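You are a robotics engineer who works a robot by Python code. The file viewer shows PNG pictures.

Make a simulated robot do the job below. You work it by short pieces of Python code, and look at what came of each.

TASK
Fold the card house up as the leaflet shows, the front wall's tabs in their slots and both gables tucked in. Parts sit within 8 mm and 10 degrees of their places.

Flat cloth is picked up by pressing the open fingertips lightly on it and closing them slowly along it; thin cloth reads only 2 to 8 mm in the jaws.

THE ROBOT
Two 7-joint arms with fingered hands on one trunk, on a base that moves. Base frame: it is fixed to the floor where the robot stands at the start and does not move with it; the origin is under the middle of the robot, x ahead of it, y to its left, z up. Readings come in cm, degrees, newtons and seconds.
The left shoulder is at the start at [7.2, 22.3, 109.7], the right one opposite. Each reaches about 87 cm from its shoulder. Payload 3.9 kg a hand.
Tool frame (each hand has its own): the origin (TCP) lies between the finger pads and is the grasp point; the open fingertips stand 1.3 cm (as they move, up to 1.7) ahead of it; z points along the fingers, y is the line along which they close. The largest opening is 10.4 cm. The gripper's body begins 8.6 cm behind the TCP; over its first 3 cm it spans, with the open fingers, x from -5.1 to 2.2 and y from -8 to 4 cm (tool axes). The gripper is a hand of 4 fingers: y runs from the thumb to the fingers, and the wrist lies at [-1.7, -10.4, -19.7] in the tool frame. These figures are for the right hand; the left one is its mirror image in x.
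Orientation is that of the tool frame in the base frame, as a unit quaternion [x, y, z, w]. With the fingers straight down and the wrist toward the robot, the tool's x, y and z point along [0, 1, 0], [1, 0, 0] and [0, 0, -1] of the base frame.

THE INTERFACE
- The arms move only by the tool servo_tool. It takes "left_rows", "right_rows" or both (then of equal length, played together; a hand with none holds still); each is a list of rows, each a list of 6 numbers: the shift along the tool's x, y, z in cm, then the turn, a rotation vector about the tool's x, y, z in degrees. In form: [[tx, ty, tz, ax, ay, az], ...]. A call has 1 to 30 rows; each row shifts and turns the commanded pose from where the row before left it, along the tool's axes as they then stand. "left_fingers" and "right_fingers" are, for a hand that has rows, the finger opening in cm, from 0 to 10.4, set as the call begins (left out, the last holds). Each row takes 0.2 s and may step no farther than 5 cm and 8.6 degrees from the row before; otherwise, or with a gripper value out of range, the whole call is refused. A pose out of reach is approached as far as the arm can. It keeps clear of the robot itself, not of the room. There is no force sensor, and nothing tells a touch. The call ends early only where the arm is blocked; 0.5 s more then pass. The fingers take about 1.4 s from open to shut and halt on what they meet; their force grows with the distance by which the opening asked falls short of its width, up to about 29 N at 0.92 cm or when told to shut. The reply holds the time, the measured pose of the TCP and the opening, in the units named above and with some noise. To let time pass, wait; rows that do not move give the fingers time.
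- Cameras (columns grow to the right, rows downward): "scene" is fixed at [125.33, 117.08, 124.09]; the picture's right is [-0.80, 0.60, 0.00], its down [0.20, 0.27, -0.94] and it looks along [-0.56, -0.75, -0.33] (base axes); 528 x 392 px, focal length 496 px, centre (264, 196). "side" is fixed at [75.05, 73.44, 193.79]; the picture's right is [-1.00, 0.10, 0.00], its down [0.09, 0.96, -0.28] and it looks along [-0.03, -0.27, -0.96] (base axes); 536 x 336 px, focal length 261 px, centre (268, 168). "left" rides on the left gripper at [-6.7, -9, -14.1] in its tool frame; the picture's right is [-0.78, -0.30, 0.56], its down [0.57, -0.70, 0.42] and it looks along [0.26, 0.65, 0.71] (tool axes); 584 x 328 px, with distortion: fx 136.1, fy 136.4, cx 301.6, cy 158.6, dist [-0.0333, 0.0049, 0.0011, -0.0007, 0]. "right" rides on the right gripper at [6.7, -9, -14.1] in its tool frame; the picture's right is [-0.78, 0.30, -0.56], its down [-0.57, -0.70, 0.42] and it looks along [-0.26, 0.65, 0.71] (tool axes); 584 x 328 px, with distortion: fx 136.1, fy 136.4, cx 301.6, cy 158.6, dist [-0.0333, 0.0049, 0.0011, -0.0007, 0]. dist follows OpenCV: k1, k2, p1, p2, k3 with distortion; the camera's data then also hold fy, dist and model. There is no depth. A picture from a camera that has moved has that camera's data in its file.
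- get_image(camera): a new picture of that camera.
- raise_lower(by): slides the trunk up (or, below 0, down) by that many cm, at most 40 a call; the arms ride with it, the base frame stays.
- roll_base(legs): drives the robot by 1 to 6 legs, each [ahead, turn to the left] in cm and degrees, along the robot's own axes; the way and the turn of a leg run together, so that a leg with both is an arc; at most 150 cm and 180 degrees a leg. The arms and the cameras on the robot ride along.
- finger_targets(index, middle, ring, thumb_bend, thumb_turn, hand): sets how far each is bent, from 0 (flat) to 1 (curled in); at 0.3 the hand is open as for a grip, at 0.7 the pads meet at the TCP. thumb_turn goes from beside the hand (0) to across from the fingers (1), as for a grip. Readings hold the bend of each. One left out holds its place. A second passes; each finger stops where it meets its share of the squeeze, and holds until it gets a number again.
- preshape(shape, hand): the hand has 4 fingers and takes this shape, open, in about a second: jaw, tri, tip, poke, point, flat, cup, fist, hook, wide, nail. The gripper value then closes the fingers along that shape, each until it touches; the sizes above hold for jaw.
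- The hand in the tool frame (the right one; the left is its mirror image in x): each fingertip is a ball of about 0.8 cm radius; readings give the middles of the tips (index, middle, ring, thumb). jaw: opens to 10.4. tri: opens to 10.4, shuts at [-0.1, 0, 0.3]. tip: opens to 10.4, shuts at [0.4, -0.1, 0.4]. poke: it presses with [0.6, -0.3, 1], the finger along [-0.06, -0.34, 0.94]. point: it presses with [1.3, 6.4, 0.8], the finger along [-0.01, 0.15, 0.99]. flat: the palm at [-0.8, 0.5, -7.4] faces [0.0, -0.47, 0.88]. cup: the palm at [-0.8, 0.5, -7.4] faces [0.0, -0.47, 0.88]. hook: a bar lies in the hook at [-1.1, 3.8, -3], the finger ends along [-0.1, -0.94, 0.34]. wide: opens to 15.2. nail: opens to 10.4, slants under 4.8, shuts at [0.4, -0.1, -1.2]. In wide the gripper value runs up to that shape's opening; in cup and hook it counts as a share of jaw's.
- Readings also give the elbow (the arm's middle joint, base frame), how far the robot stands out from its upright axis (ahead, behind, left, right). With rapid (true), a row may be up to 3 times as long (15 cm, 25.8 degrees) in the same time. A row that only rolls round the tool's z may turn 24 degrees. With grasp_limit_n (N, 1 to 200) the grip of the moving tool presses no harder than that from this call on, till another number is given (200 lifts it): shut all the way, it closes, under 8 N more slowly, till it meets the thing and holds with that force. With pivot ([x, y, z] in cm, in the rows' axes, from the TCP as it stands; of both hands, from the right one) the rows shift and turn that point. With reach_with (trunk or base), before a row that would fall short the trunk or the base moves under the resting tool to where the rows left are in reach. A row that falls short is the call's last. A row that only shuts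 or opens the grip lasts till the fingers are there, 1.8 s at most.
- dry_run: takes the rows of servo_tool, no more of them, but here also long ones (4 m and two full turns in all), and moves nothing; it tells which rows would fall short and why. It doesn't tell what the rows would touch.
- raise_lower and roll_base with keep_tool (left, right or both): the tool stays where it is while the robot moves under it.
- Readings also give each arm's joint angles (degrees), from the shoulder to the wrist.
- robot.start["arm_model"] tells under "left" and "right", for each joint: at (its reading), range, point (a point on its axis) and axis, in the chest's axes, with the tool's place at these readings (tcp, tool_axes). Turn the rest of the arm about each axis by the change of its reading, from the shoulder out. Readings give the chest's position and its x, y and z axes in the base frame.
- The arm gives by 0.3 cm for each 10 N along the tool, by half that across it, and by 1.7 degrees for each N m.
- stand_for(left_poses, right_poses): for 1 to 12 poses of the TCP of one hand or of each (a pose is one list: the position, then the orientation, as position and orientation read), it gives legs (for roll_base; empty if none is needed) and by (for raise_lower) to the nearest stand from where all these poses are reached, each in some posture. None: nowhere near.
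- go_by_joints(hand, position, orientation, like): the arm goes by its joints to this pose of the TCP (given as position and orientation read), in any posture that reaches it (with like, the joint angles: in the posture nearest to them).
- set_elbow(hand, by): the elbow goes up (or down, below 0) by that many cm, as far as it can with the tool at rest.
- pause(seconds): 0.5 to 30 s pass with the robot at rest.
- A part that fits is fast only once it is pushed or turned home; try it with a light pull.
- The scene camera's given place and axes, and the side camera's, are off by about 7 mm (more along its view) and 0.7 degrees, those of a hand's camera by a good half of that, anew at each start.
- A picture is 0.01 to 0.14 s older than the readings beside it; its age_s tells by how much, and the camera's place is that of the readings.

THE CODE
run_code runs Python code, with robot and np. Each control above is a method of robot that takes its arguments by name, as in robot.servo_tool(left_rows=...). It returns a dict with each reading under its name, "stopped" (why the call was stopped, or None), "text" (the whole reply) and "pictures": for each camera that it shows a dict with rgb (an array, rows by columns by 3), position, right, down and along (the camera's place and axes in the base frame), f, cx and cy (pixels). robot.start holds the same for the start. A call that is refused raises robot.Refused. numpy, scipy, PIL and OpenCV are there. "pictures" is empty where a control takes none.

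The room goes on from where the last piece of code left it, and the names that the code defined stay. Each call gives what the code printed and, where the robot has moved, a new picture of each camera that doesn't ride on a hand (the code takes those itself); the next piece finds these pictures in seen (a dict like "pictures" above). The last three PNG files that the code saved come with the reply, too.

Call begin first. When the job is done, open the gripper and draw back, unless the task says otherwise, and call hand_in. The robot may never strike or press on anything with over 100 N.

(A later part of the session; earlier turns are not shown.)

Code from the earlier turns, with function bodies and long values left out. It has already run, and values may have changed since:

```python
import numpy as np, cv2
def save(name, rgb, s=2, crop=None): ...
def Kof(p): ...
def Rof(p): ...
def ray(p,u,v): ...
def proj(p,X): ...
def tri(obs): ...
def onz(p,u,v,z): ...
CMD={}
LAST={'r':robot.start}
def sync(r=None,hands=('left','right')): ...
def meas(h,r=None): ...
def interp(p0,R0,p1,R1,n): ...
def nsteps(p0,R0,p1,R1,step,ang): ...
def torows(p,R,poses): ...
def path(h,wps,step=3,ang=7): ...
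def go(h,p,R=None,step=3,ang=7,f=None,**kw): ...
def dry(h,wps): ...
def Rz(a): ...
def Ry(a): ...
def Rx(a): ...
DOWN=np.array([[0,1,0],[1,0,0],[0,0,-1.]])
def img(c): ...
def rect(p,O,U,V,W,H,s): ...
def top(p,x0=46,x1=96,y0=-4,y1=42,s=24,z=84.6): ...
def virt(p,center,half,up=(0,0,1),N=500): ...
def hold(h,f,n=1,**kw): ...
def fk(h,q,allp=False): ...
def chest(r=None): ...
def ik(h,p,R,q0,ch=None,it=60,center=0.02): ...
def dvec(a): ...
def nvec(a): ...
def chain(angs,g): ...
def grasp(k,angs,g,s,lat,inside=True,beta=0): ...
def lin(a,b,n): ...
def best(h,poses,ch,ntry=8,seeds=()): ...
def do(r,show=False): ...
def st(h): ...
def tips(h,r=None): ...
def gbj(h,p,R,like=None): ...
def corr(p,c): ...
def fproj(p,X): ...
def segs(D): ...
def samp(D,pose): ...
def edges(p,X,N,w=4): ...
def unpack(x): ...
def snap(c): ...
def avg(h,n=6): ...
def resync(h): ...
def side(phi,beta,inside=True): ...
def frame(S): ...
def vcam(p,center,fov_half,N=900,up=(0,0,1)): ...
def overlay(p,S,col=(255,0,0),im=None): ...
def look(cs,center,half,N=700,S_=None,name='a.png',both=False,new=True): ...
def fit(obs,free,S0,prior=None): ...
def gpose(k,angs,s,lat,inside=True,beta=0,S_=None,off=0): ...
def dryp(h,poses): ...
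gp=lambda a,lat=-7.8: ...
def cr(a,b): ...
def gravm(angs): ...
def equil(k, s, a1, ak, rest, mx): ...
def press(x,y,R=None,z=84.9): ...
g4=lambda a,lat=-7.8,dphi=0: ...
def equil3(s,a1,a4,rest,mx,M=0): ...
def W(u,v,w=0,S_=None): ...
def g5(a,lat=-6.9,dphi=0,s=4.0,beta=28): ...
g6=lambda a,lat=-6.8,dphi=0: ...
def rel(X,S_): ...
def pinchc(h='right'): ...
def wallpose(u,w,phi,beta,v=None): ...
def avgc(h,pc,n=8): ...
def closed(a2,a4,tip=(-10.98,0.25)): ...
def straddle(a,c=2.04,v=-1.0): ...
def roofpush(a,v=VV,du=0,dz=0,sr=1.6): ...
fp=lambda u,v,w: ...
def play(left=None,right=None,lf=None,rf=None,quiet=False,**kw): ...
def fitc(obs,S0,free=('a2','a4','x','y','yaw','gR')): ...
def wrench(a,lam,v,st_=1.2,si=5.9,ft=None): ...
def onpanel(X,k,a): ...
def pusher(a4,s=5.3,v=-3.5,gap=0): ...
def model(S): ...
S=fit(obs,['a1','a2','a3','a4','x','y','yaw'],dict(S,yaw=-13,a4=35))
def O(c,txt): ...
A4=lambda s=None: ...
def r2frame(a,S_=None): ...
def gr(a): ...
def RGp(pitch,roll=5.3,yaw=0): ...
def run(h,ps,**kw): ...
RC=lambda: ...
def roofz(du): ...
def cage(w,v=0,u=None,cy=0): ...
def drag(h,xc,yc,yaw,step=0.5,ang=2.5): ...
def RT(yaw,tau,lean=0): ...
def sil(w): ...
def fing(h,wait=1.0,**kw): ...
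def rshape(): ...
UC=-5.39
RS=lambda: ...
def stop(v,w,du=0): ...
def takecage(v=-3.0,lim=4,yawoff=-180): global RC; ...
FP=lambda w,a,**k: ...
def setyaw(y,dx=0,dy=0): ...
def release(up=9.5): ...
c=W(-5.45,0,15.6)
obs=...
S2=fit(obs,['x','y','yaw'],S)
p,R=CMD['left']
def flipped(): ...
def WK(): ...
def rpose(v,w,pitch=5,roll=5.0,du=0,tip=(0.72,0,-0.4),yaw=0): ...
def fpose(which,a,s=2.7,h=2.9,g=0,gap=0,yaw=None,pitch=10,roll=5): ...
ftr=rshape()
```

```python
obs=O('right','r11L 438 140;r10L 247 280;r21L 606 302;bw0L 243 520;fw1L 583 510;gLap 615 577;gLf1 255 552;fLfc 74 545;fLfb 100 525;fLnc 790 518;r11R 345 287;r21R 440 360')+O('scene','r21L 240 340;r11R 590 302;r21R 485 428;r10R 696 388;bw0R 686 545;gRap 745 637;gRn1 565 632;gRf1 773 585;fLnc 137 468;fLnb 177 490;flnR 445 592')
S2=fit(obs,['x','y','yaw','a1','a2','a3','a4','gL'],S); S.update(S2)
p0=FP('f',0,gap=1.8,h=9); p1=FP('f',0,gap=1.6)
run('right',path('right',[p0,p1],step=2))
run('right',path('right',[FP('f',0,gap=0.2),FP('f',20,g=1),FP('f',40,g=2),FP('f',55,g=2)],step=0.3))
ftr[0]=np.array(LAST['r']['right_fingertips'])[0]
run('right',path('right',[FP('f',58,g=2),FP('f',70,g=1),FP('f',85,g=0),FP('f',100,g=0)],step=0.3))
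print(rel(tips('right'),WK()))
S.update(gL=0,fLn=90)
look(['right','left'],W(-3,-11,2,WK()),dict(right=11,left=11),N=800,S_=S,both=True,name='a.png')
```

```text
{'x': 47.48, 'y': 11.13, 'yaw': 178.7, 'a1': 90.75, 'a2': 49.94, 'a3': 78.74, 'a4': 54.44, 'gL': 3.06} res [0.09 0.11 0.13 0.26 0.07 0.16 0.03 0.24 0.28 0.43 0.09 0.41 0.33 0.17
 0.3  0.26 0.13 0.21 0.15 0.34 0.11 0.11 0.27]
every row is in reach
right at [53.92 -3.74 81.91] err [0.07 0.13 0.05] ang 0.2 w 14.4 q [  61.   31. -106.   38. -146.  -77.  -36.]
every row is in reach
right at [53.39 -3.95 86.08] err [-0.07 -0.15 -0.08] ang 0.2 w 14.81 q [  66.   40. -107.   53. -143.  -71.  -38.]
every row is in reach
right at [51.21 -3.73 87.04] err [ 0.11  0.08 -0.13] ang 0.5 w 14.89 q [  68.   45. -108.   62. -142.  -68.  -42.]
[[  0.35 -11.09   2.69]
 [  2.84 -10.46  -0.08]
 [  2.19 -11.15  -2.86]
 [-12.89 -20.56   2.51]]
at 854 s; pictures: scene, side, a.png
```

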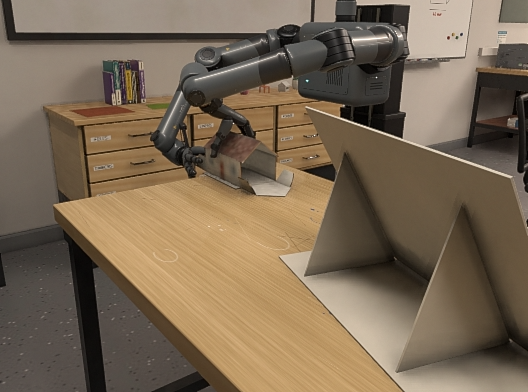

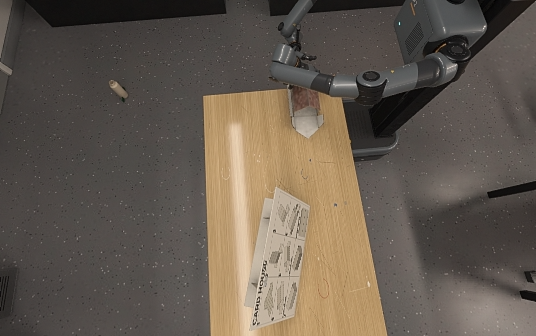

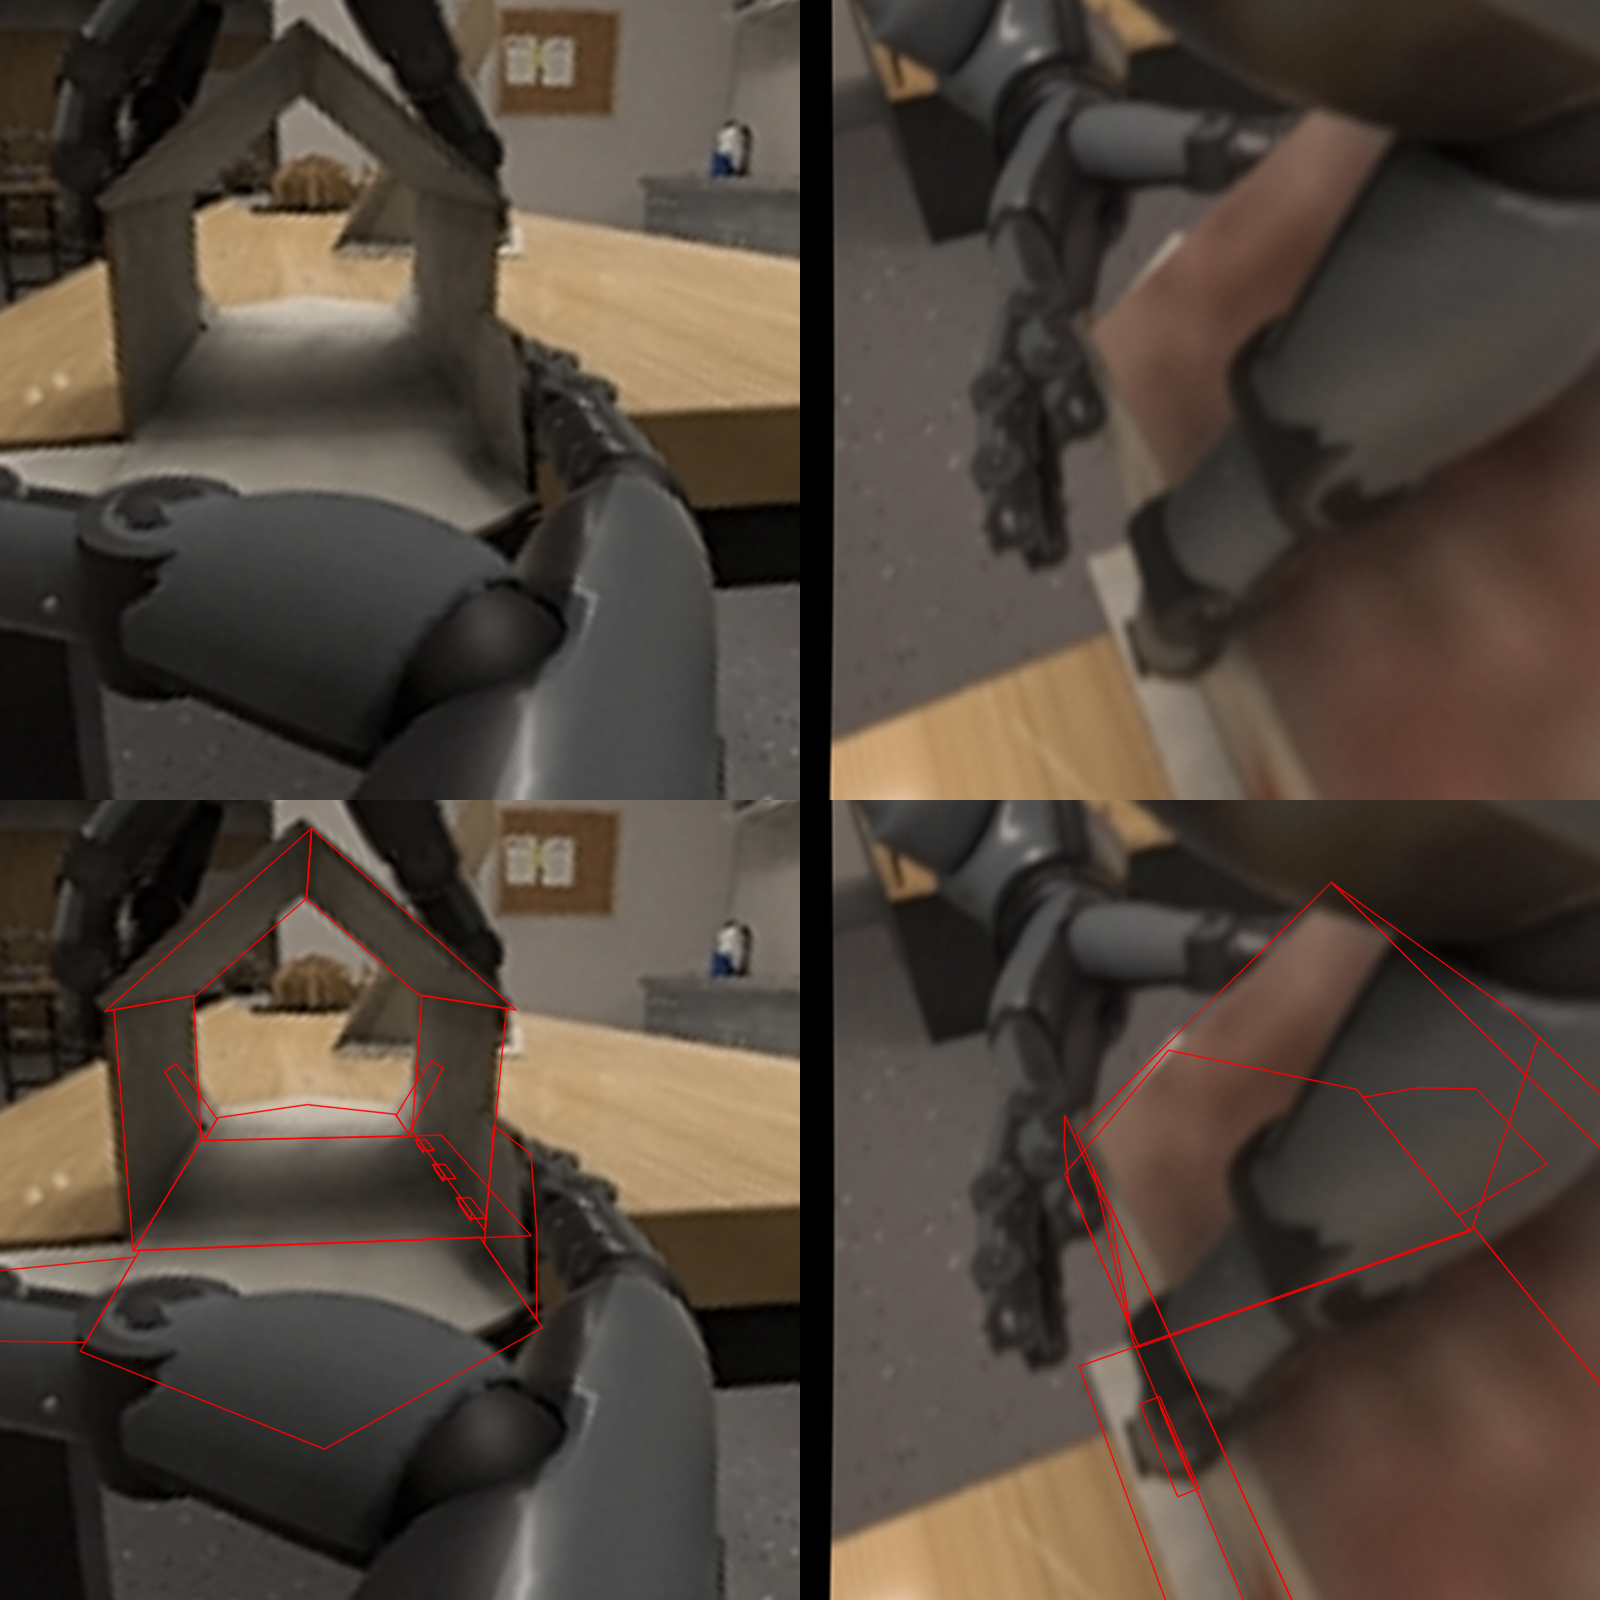

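```python
run('right',path('right',[FP('f',105,g=1)],step=0.3))
run('right',path('right',[FP('f',85),FP('f',60),FP('f',45,gap=1.2)],step=0.4))
run('right',path('right',[FP('f',30,gap=1.5,h=15)],step=2.5))
ftr=fing('right',thumb_bend=0.2,index=0.12); print(ftr)
run('right',path('right',[FP('n',0,gap=1.7,h=16,yaw=-10),FP('n',0,gap=1.7,h=9),FP('n',0,gap=1.7,s=2.4)],step=2))
run('right',path('right',[FP('n',0,gap=0.2,s=2.4),FP('n',20,g=1,s=2.4),FP('n',40,g=2,s=2.4),FP('n',58,g=2,s=2.5)],step=0.3))
ftr[3]=np.array(LAST['r']['right_fingertips'])[3]; print(ftr[3])
run('right',path('right',[FP('n',58,g=2),FP('n',72,g=2),FP('n',86,g=2),FP('n',94,g=2)],step=0.3))
print(rel(tips('right'),WK()))
S.update(gL=3,fLn=60,fLf=90)
look(['right','scene'],W(-9,-10,3,WK()),dict(right=9,scene=14),N=800,S_=S,both=True,name='a.png')
```

```text
every row is in reach
right at [50.95 -3.63 87.31] err [0.1  0.13 0.06] ang 0.4 w 14.88 q [  68.   46. -108.   63. -142.  -68.  -42.]
every row is in reach
right at [53.98 -3.82 84.81] err [-0.09  0.06  0.05] ang 0.5 w 14.69 q [  64.   36. -106.   46. -144.  -74.  -37.]
every row is in reach
right at [ 53.85 -16.04  83.74] err [-0.09 -0.06  0.13] ang 0.4 w 14.69 q [  59.   39. -105.   31. -148.  -90.  -32.]
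[[ 1.46  8.26 -1.1 ]
 [-1.08 10.47 -1.82]
 [-3.89  9.77 -2.33]
 [ 0.13 -6.91 -0.24]]
every row is in reach
right at [49.36 -5.28 81.65] err [-0.18  0.05 -0.06] ang 0.4 w 13.72 q [  23.   40.  -84.   90.  -72.  -76. -136.]
every row is in reach
right at [49.78 -5.42 86.09] err [-0.05 -0.14  0.03] ang 0.8 w 14.44 q [  23.   44.  -82.   99.  -69.  -75. -142.]
[ 0.04 -7.57 -0.57]
every row is in reach
right at [51.78 -5.54 87.32] err [-0.1   0.05  0.07] ang 0.6 w 14.26 q [  25.   44.  -80.   99.  -67.  -73. -142.]
[[ -1.57 -23.69   2.95]
 [ -0.59 -25.48   0.18]
 [ -1.35 -24.91  -2.61]
 [-11.26 -11.32   2.82]]
at 871 s; pictures: scene, side, a.png
```

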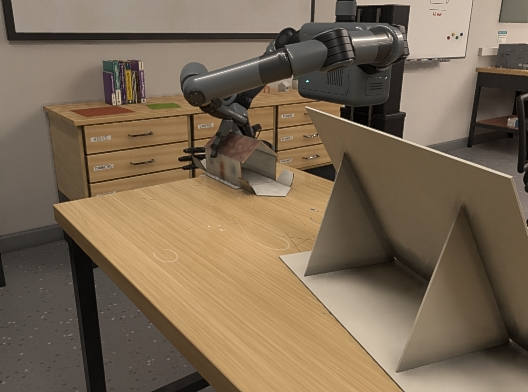

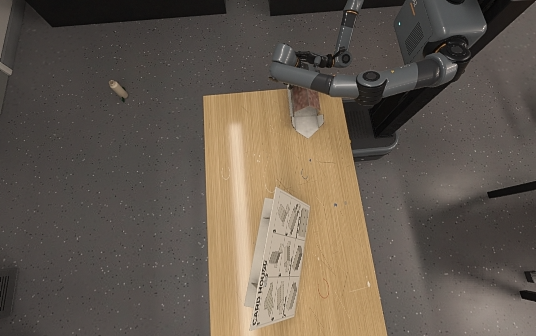

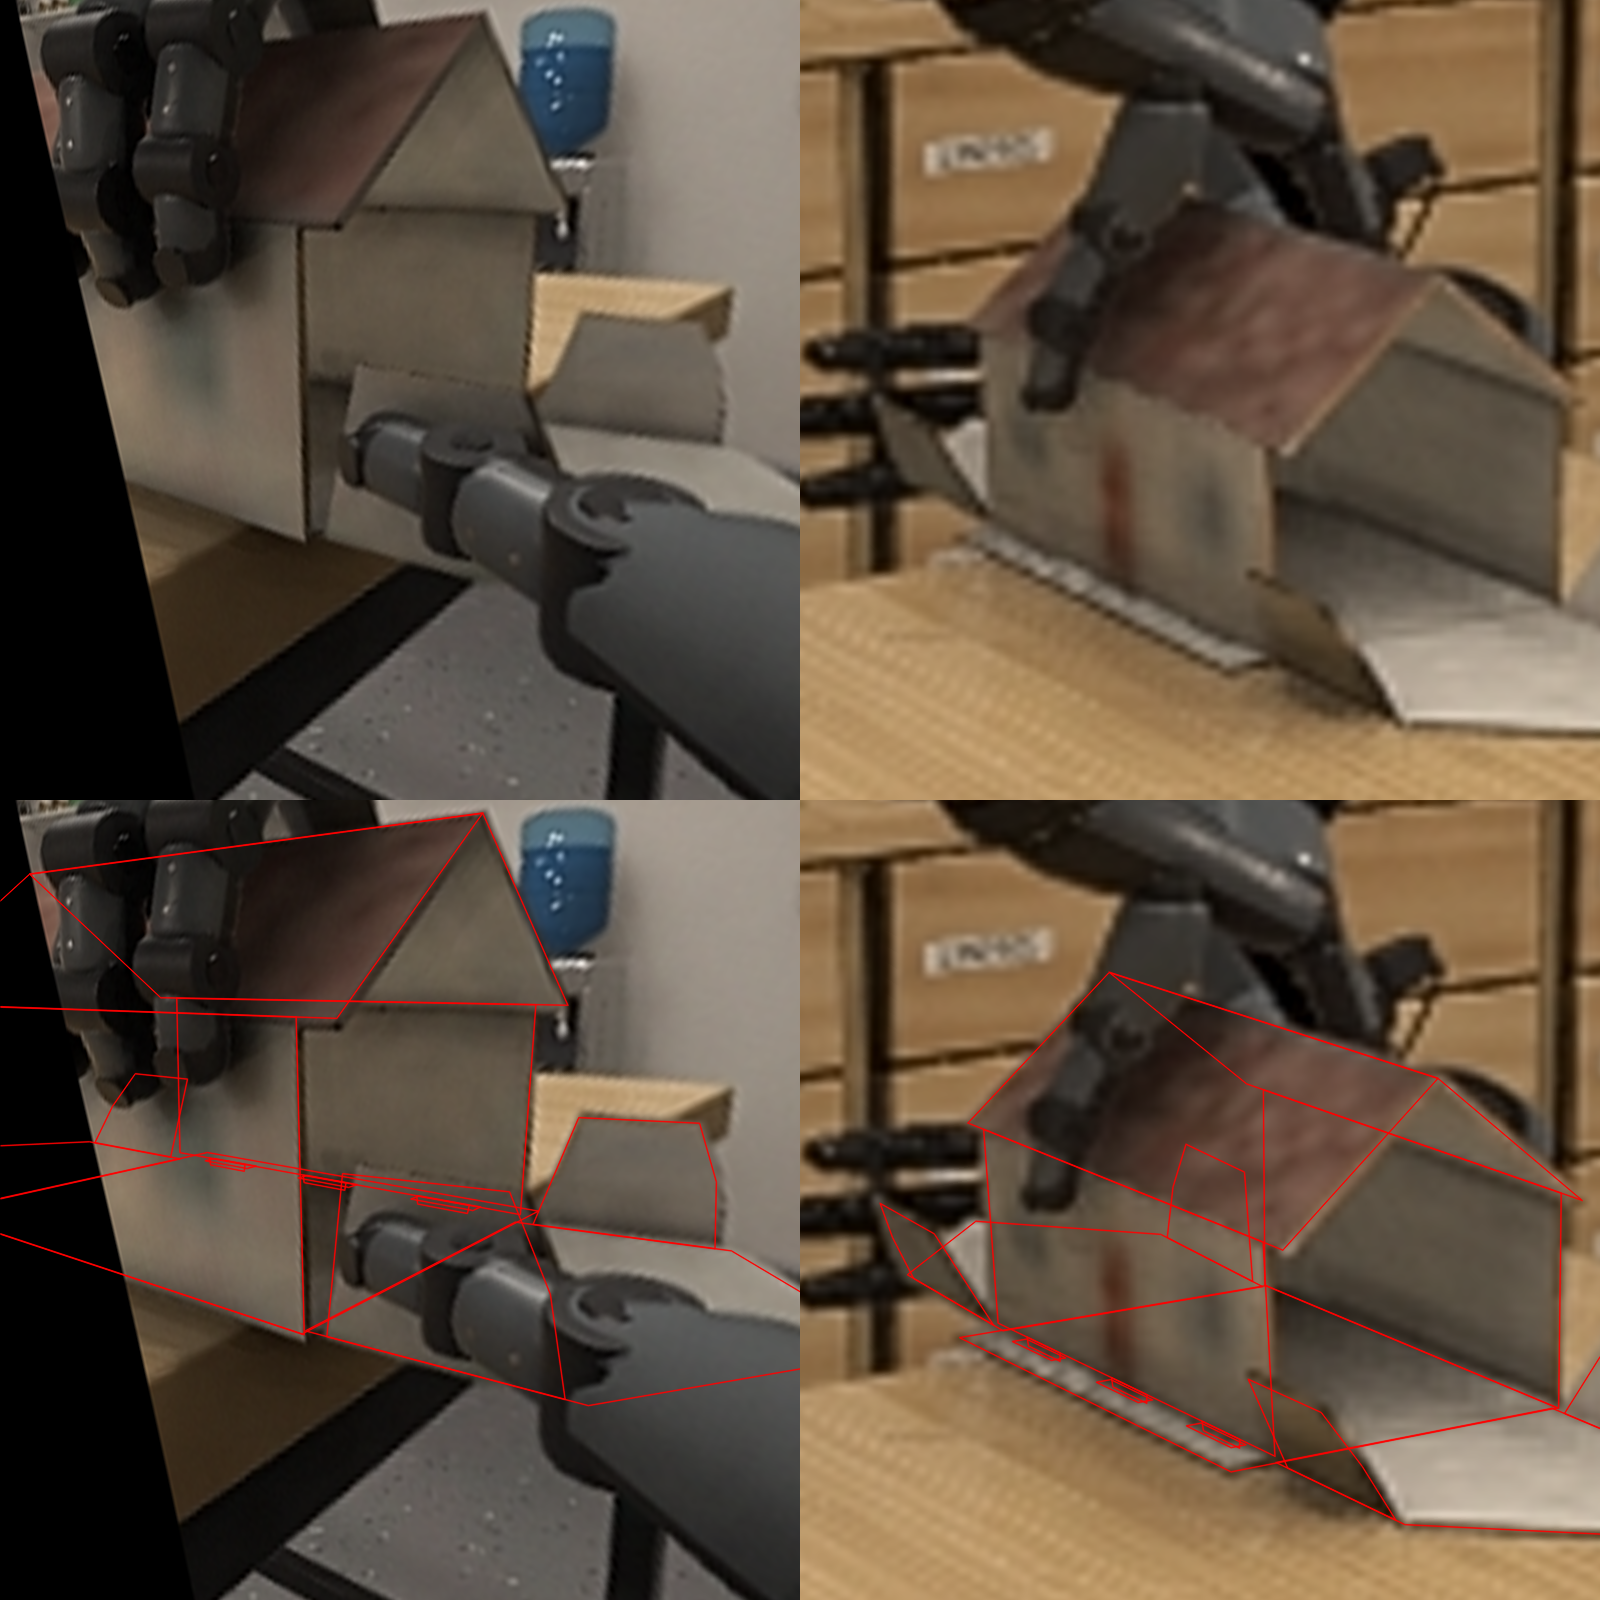

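```python
run('right',path('right',[FP('n',80),FP('n',60),FP('n',45,gap=1.5)],step=0.4))
run('right',path('right',[FP('n',45,gap=2,h=14),rpose(-25,2.8,pitch=0,du=0)],step=2))
def gshape():
    do(robot.finger_targets(index=0.05,middle=0.0,ring=0.7,thumb_bend=0.0,thumb_turn=1.0,hand='right')); do(robot.pause(seconds=2.5))
    return fing('right',thumb_bend=0.12)
ftr=gshape(); print(ftr)
def gp(g,h,t,du=0,pitch=None,roll=5.5,yaw=0,ref=(0.65,0,0)):
    gr_=np.radians(g); v=-8.45-(h*np.cos(gr_)-t*np.sin(gr_)); w=h*np.sin(gr_)+t*np.cos(gr_)
    return rpose(v,w,pitch=-g if pitch is None else pitch,roll=roll,du=du,tip=ref,yaw=yaw)
run('right',path('right',[gp(0,13,2.4,du=-1)],step=2)); print(rel(tips('right'),WK()))
S.update(gL=0,fLn=60,fLf=60)
look(['right','left'],W(-5,-10,3,WK()),dict(right=12,left=12),N=800,S_=S,both=True,name='a.png')
```

```text
every row is in reach
right at [48.91 -5.55 84.6 ] err [-0.08  0.07  0.01] ang 0.4 w 14.02 q [  22.   43.  -82.   97.  -71.  -76. -140.]
every row is in reach
right at [ 52.15 -13.64  87.06] err [-0.09 -0.06 -0.05] ang 0.1 w 14.03 q [  52.   71.  -95.   87. -126.  -46.  -66.]
[[ 1.62  9.12 -1.83]
 [-1.08 10.47 -1.82]
 [-2.97  0.78  0.03]
 [ 0.2  -7.29 -0.43]]
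every row is in reach
right at [ 51.21 -10.47  86.7 ] err [-0.1  -0.06 -0.08] ang 0.3 w 15.06 q [  53.   69.  -96.   91. -121.  -44.  -72.]
[[  2.67 -23.38   2.41]
 [  3.76 -23.37  -0.4 ]
 [ -6.06 -21.48  -1.36]
 [-13.79 -21.91   2.56]]
at 884 s; pictures: scene, side, a.png
```

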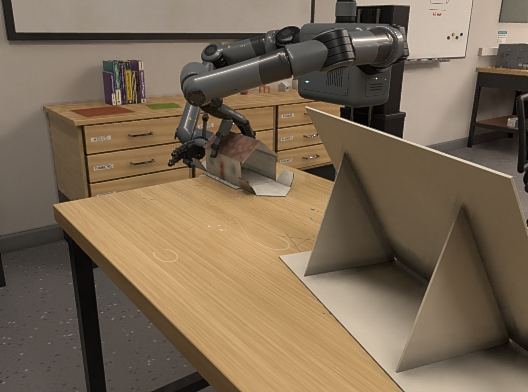

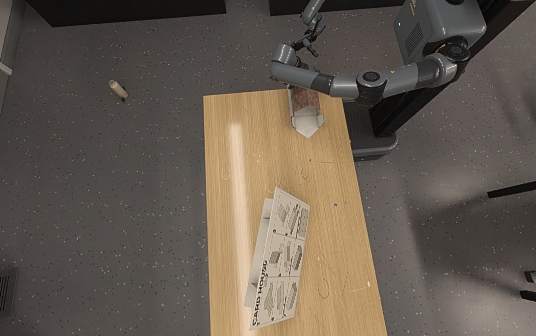

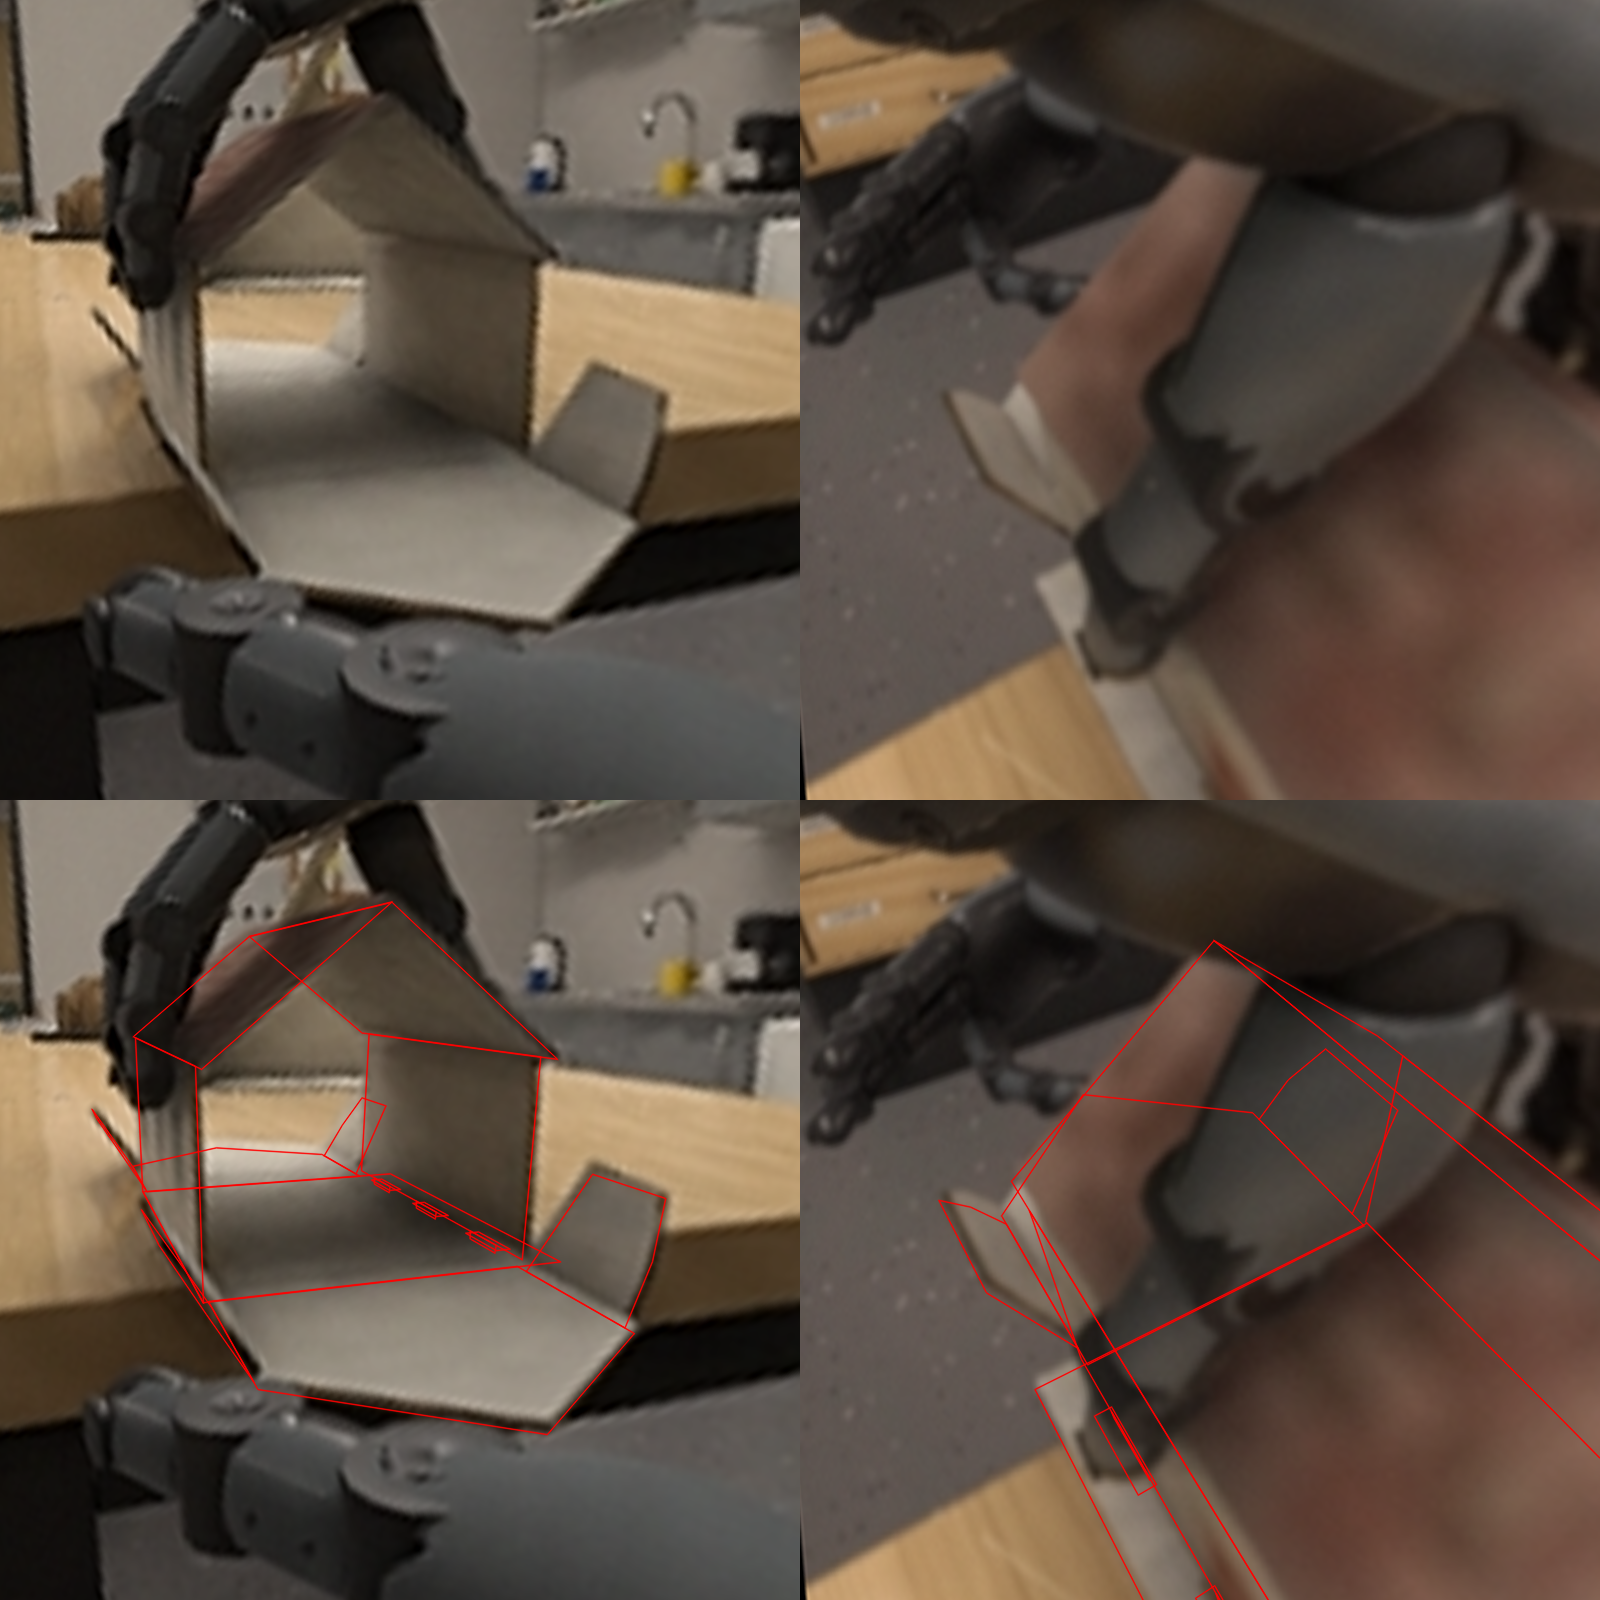

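```python
run('right',path('right',[gp(0,7,2.4,du=-1),gp(0,4.7,2.4,du=-1)],step=0.8))
run('right',path('right',[gp(1,4.6,2.75,du=0)],step=0.3))
ftr=fing('right',index=0.24); print(ftr); print(rel(tips('right'),WK()))
S.update(gL=1,fLn=75,fLf=72)
look(['right','left'],W(-5,-10,3,WK()),dict(right=10,left=10),N=800,S_=S,both=True,name='a.png')
```

```text
every row is in reach
right at [51.57 -2.12 86.83] err [ 0.07 -0.01  0.05] ang 0.3 w 15.08 q [  50.   60.  -90.   92. -113.  -36.  -83.]
every row is in reach
right at [52.39 -2.07 87.25] err [-0.11 -0.07  0.04] ang 0.4 w 14.79 q [  52.   60.  -90.   91. -114.  -35.  -82.]
[[ 1.36  7.06 -0.3 ]
 [-1.08 10.47 -1.82]
 [-2.97  0.78  0.03]
 [ 0.22 -6.88 -0.21]]
[[  1.61 -13.43   2.93]
 [  4.78 -15.     0.2 ]
 [ -5.04 -13.11  -0.81]
 [-12.37 -13.27   3.07]]
at 890 s; pictures: scene, side, a.png
```

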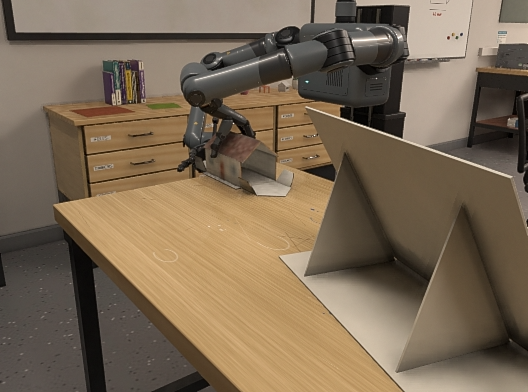

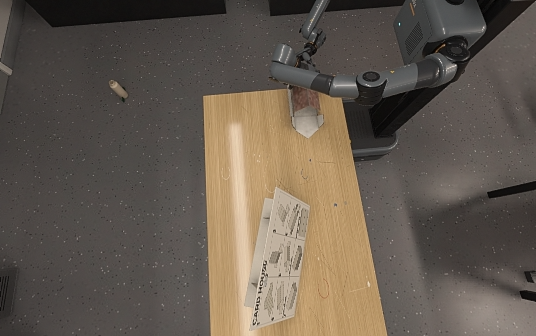

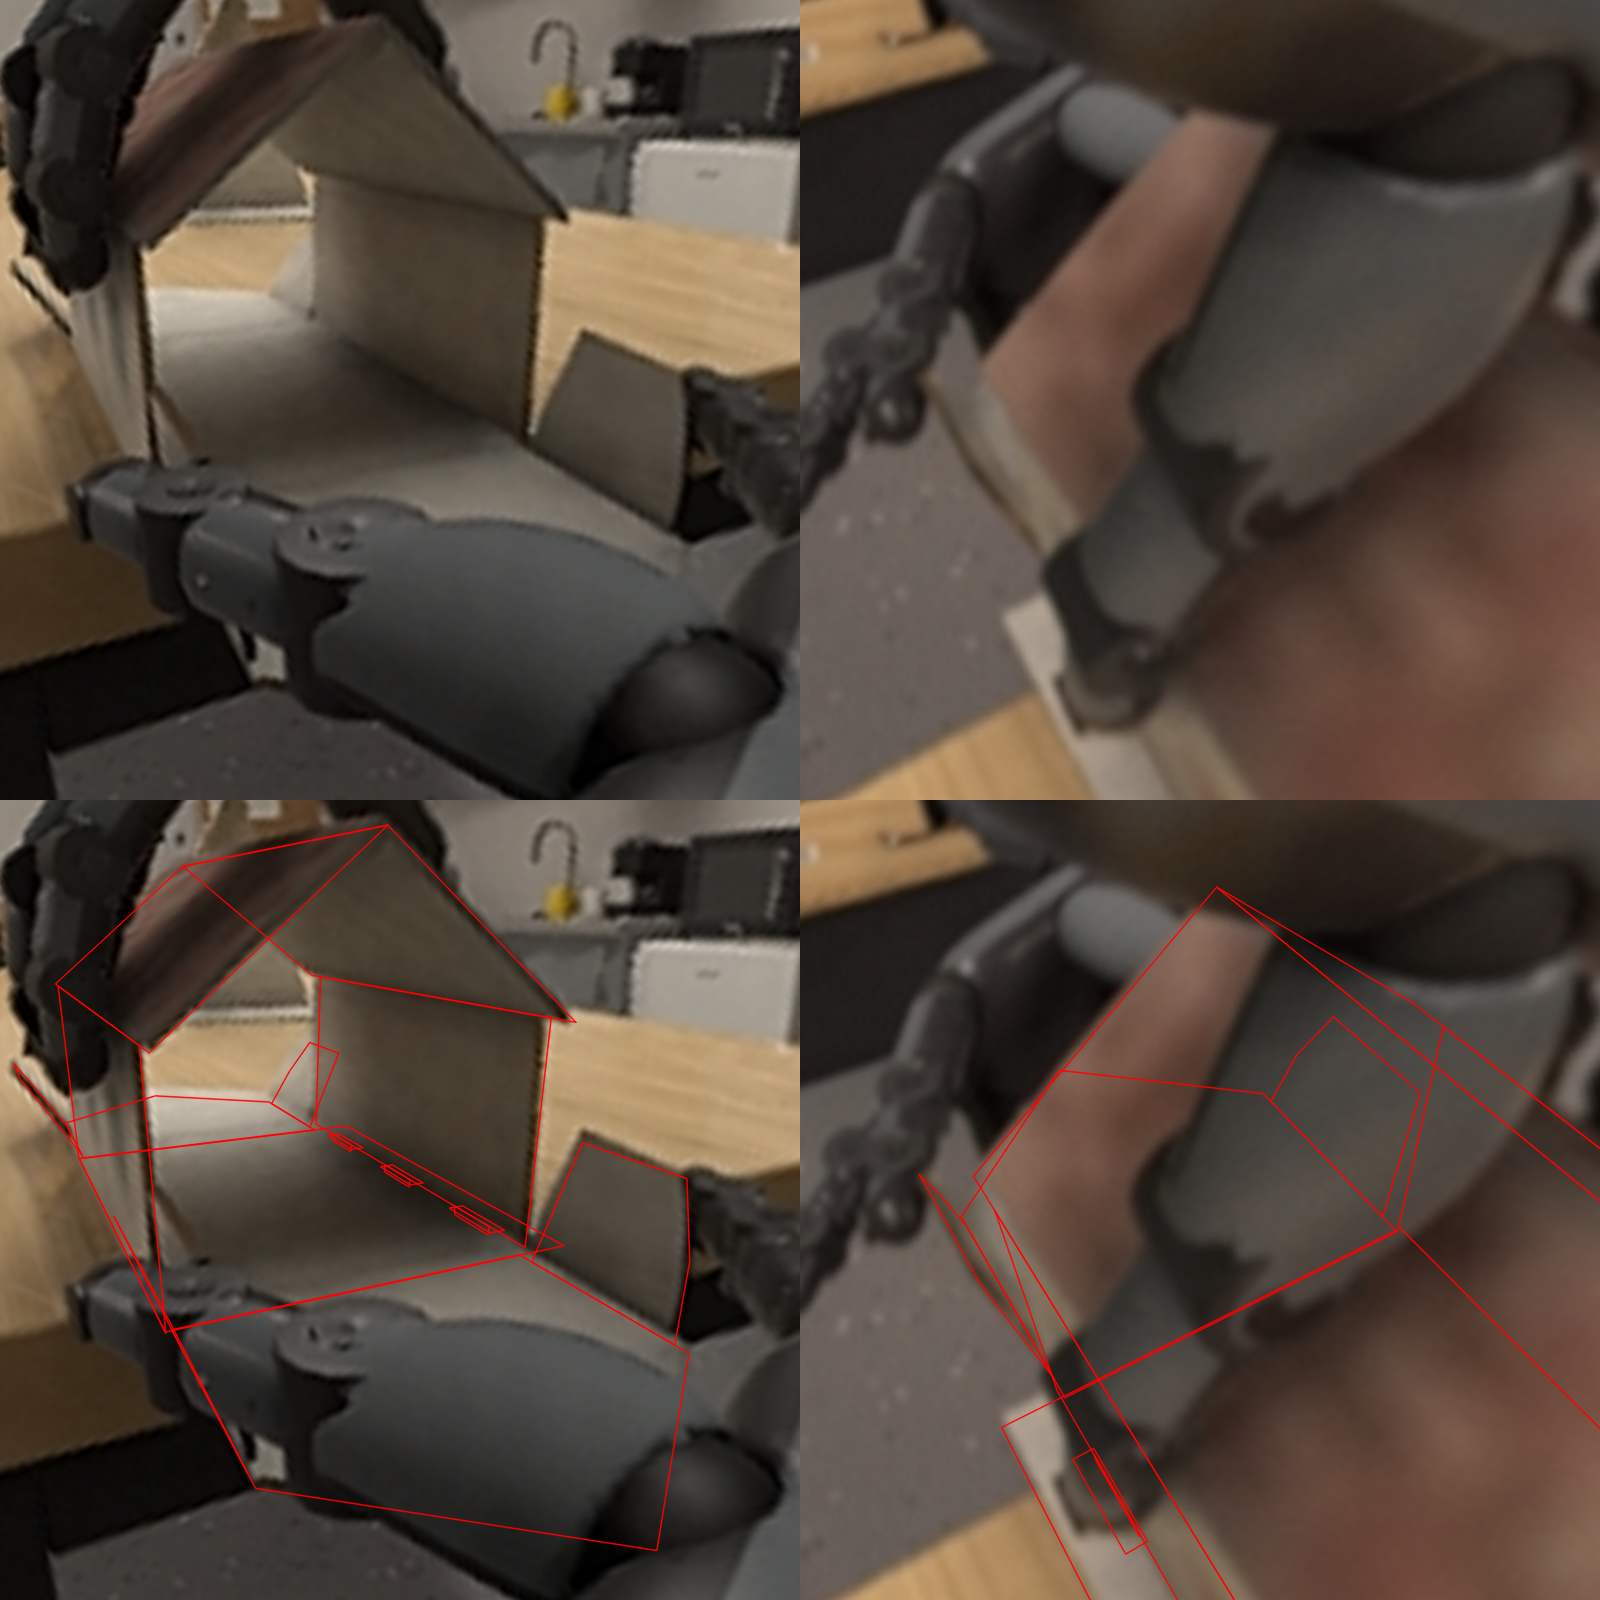

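```python
ftr=fing('right',index=0.36,thumb_bend=0.30); print(ftr)
run('right',[gp(g,4.6,2.8) for g in (2,4,6,8,10,12)]); print(rel(tips('right'),WK()))
S.update(gL=12,fLn=97,fLf=97)
look(['right','left'],W(-5,-10,3,WK()),dict(right=10,left=10),N=800,S_=S,both=True,name='a.png')
```

```text
[[ 1.24  5.8   0.33]
 [-1.08 10.47 -1.82]
 [-2.97  0.78  0.03]
 [ 0.25 -5.92  0.28]]
every row is in reach
right at [52.51 -1.59 88.24] err [-0.   -0.1   0.15] ang 0.1 w 9.64 q [  54.   64.  -88.   98. -109.  -21.  -92.]
[[ -0.16 -11.95   3.83]
 [  4.87 -14.8    1.56]
 [ -4.96 -13.21   0.24]
 [-11.14 -12.21   3.91]]
at 893 s; pictures: scene, side, a.png
```

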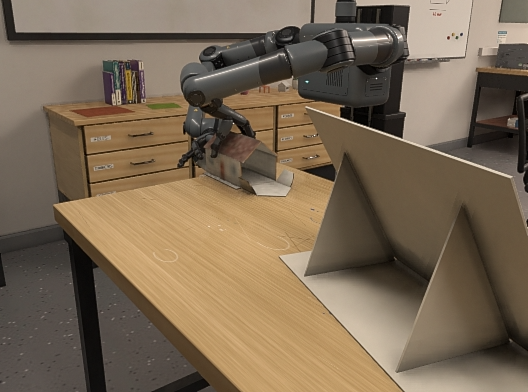

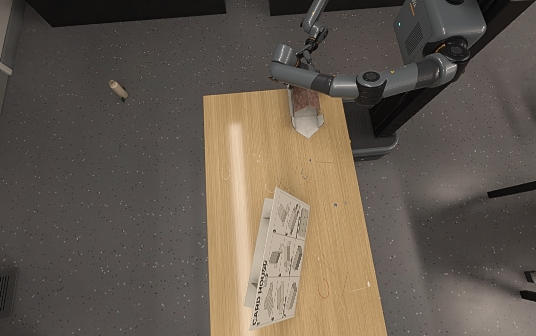

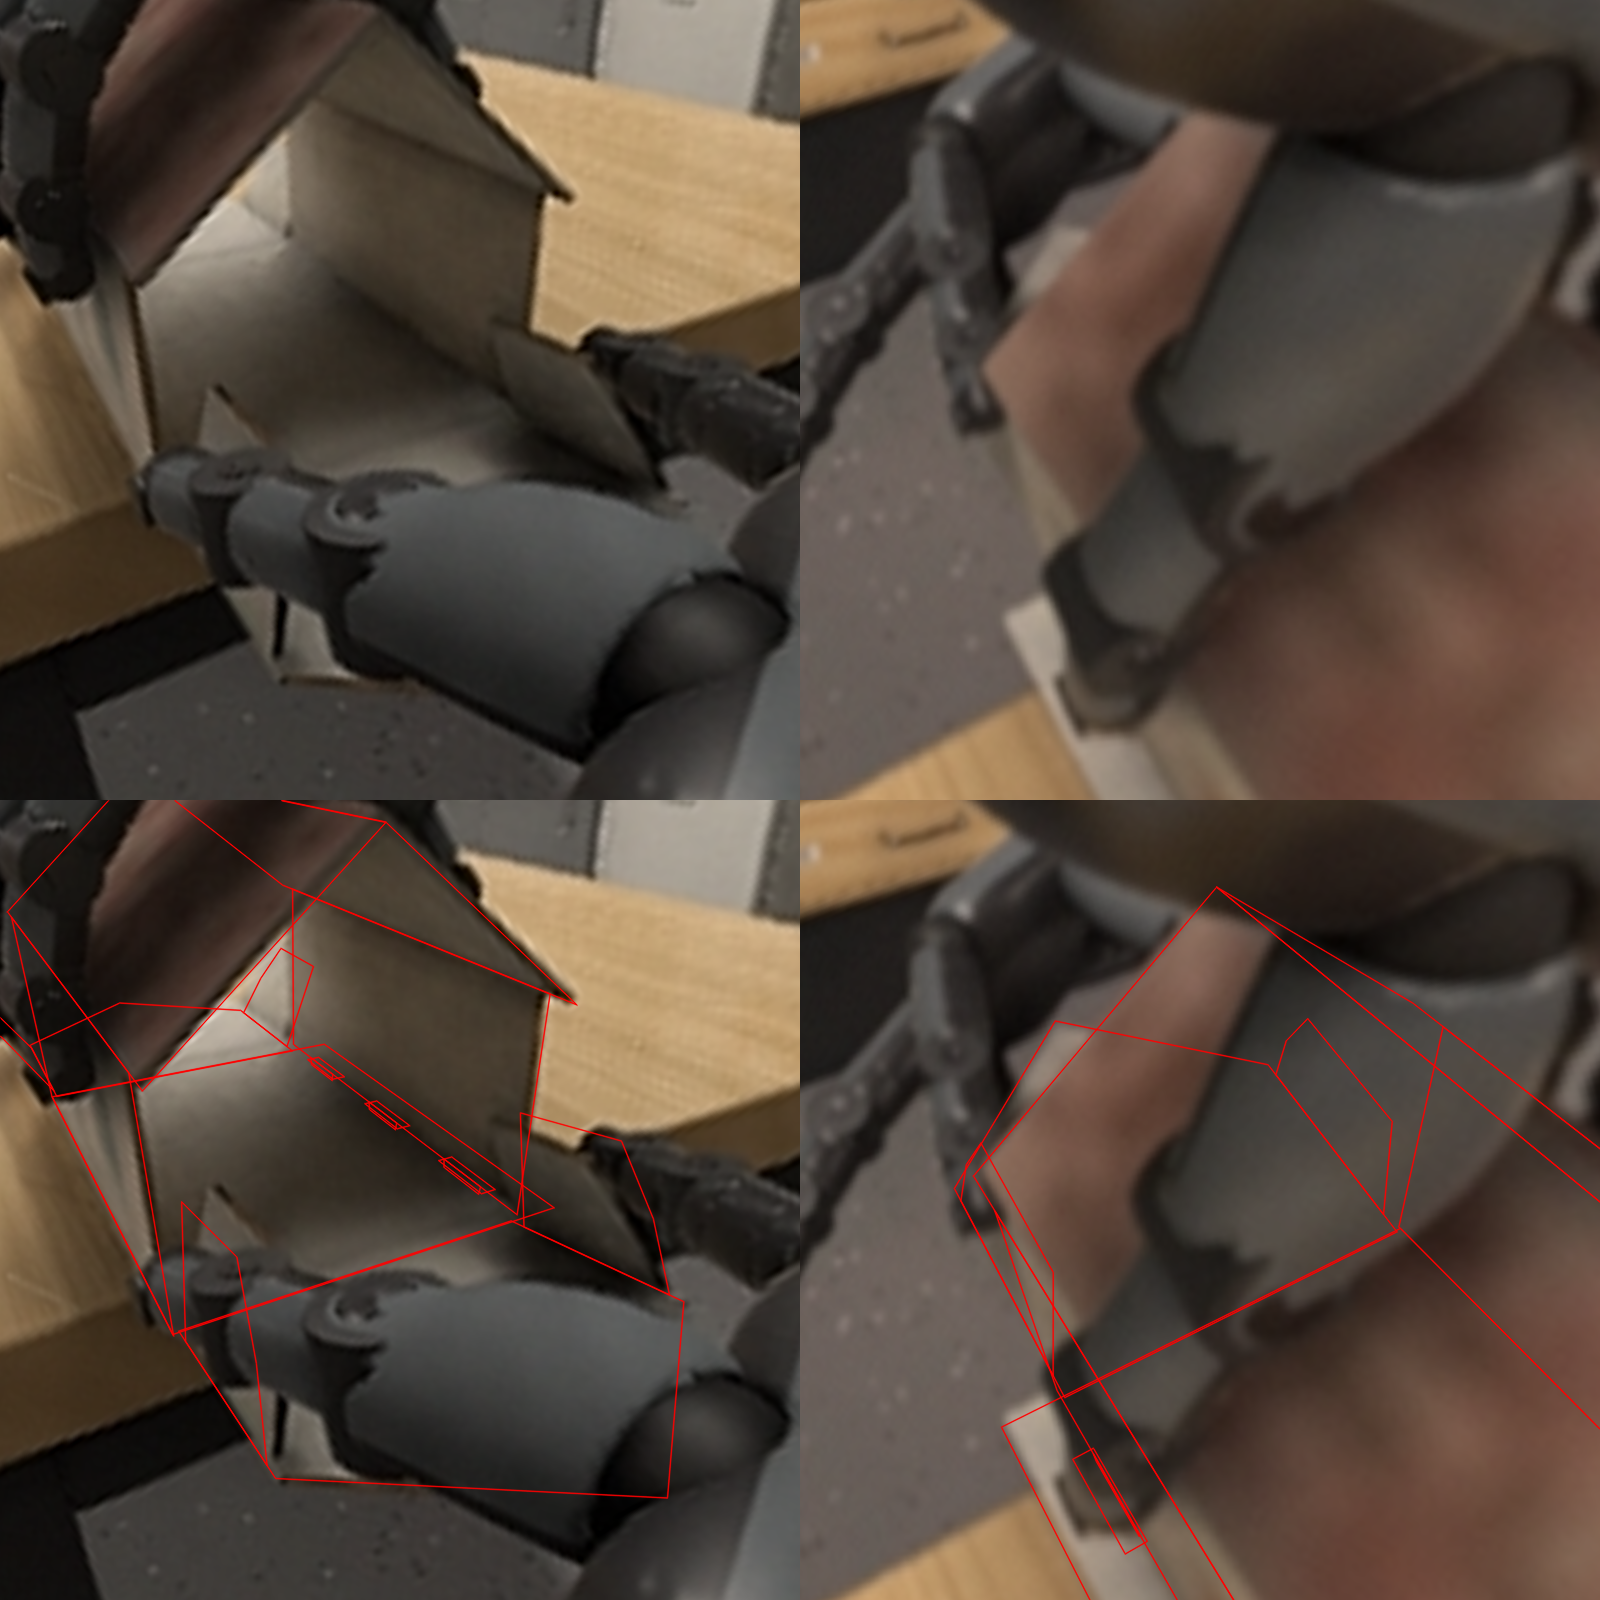

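```python
run('right',[gp(g,4.6,2.8) for g in np.arange(14.5,42,2.5)]); print(rel(tips('right'),WK()))
S.update(gL=37,fLn=108,fLf=108)
look(['right','scene'],W(-5,-9,4,WK()),dict(right=10,scene=13),N=800,S_=S,both=True,name='a.png')
```

```text
every row is in reach
right at [52.44  0.41 89.52] err [-0.12  0.03 -0.1 ] ang 0.2 w 8.49 q [  89.   62. -123.  113.  -34.  -24. -160.]
[[ -1.25  -9.6    4.58]
 [  4.75 -13.33   4.02]
 [ -5.21 -12.57   2.14]
 [-11.24  -9.97   5.03]]
at 896 s; pictures: scene, side, a.png
```

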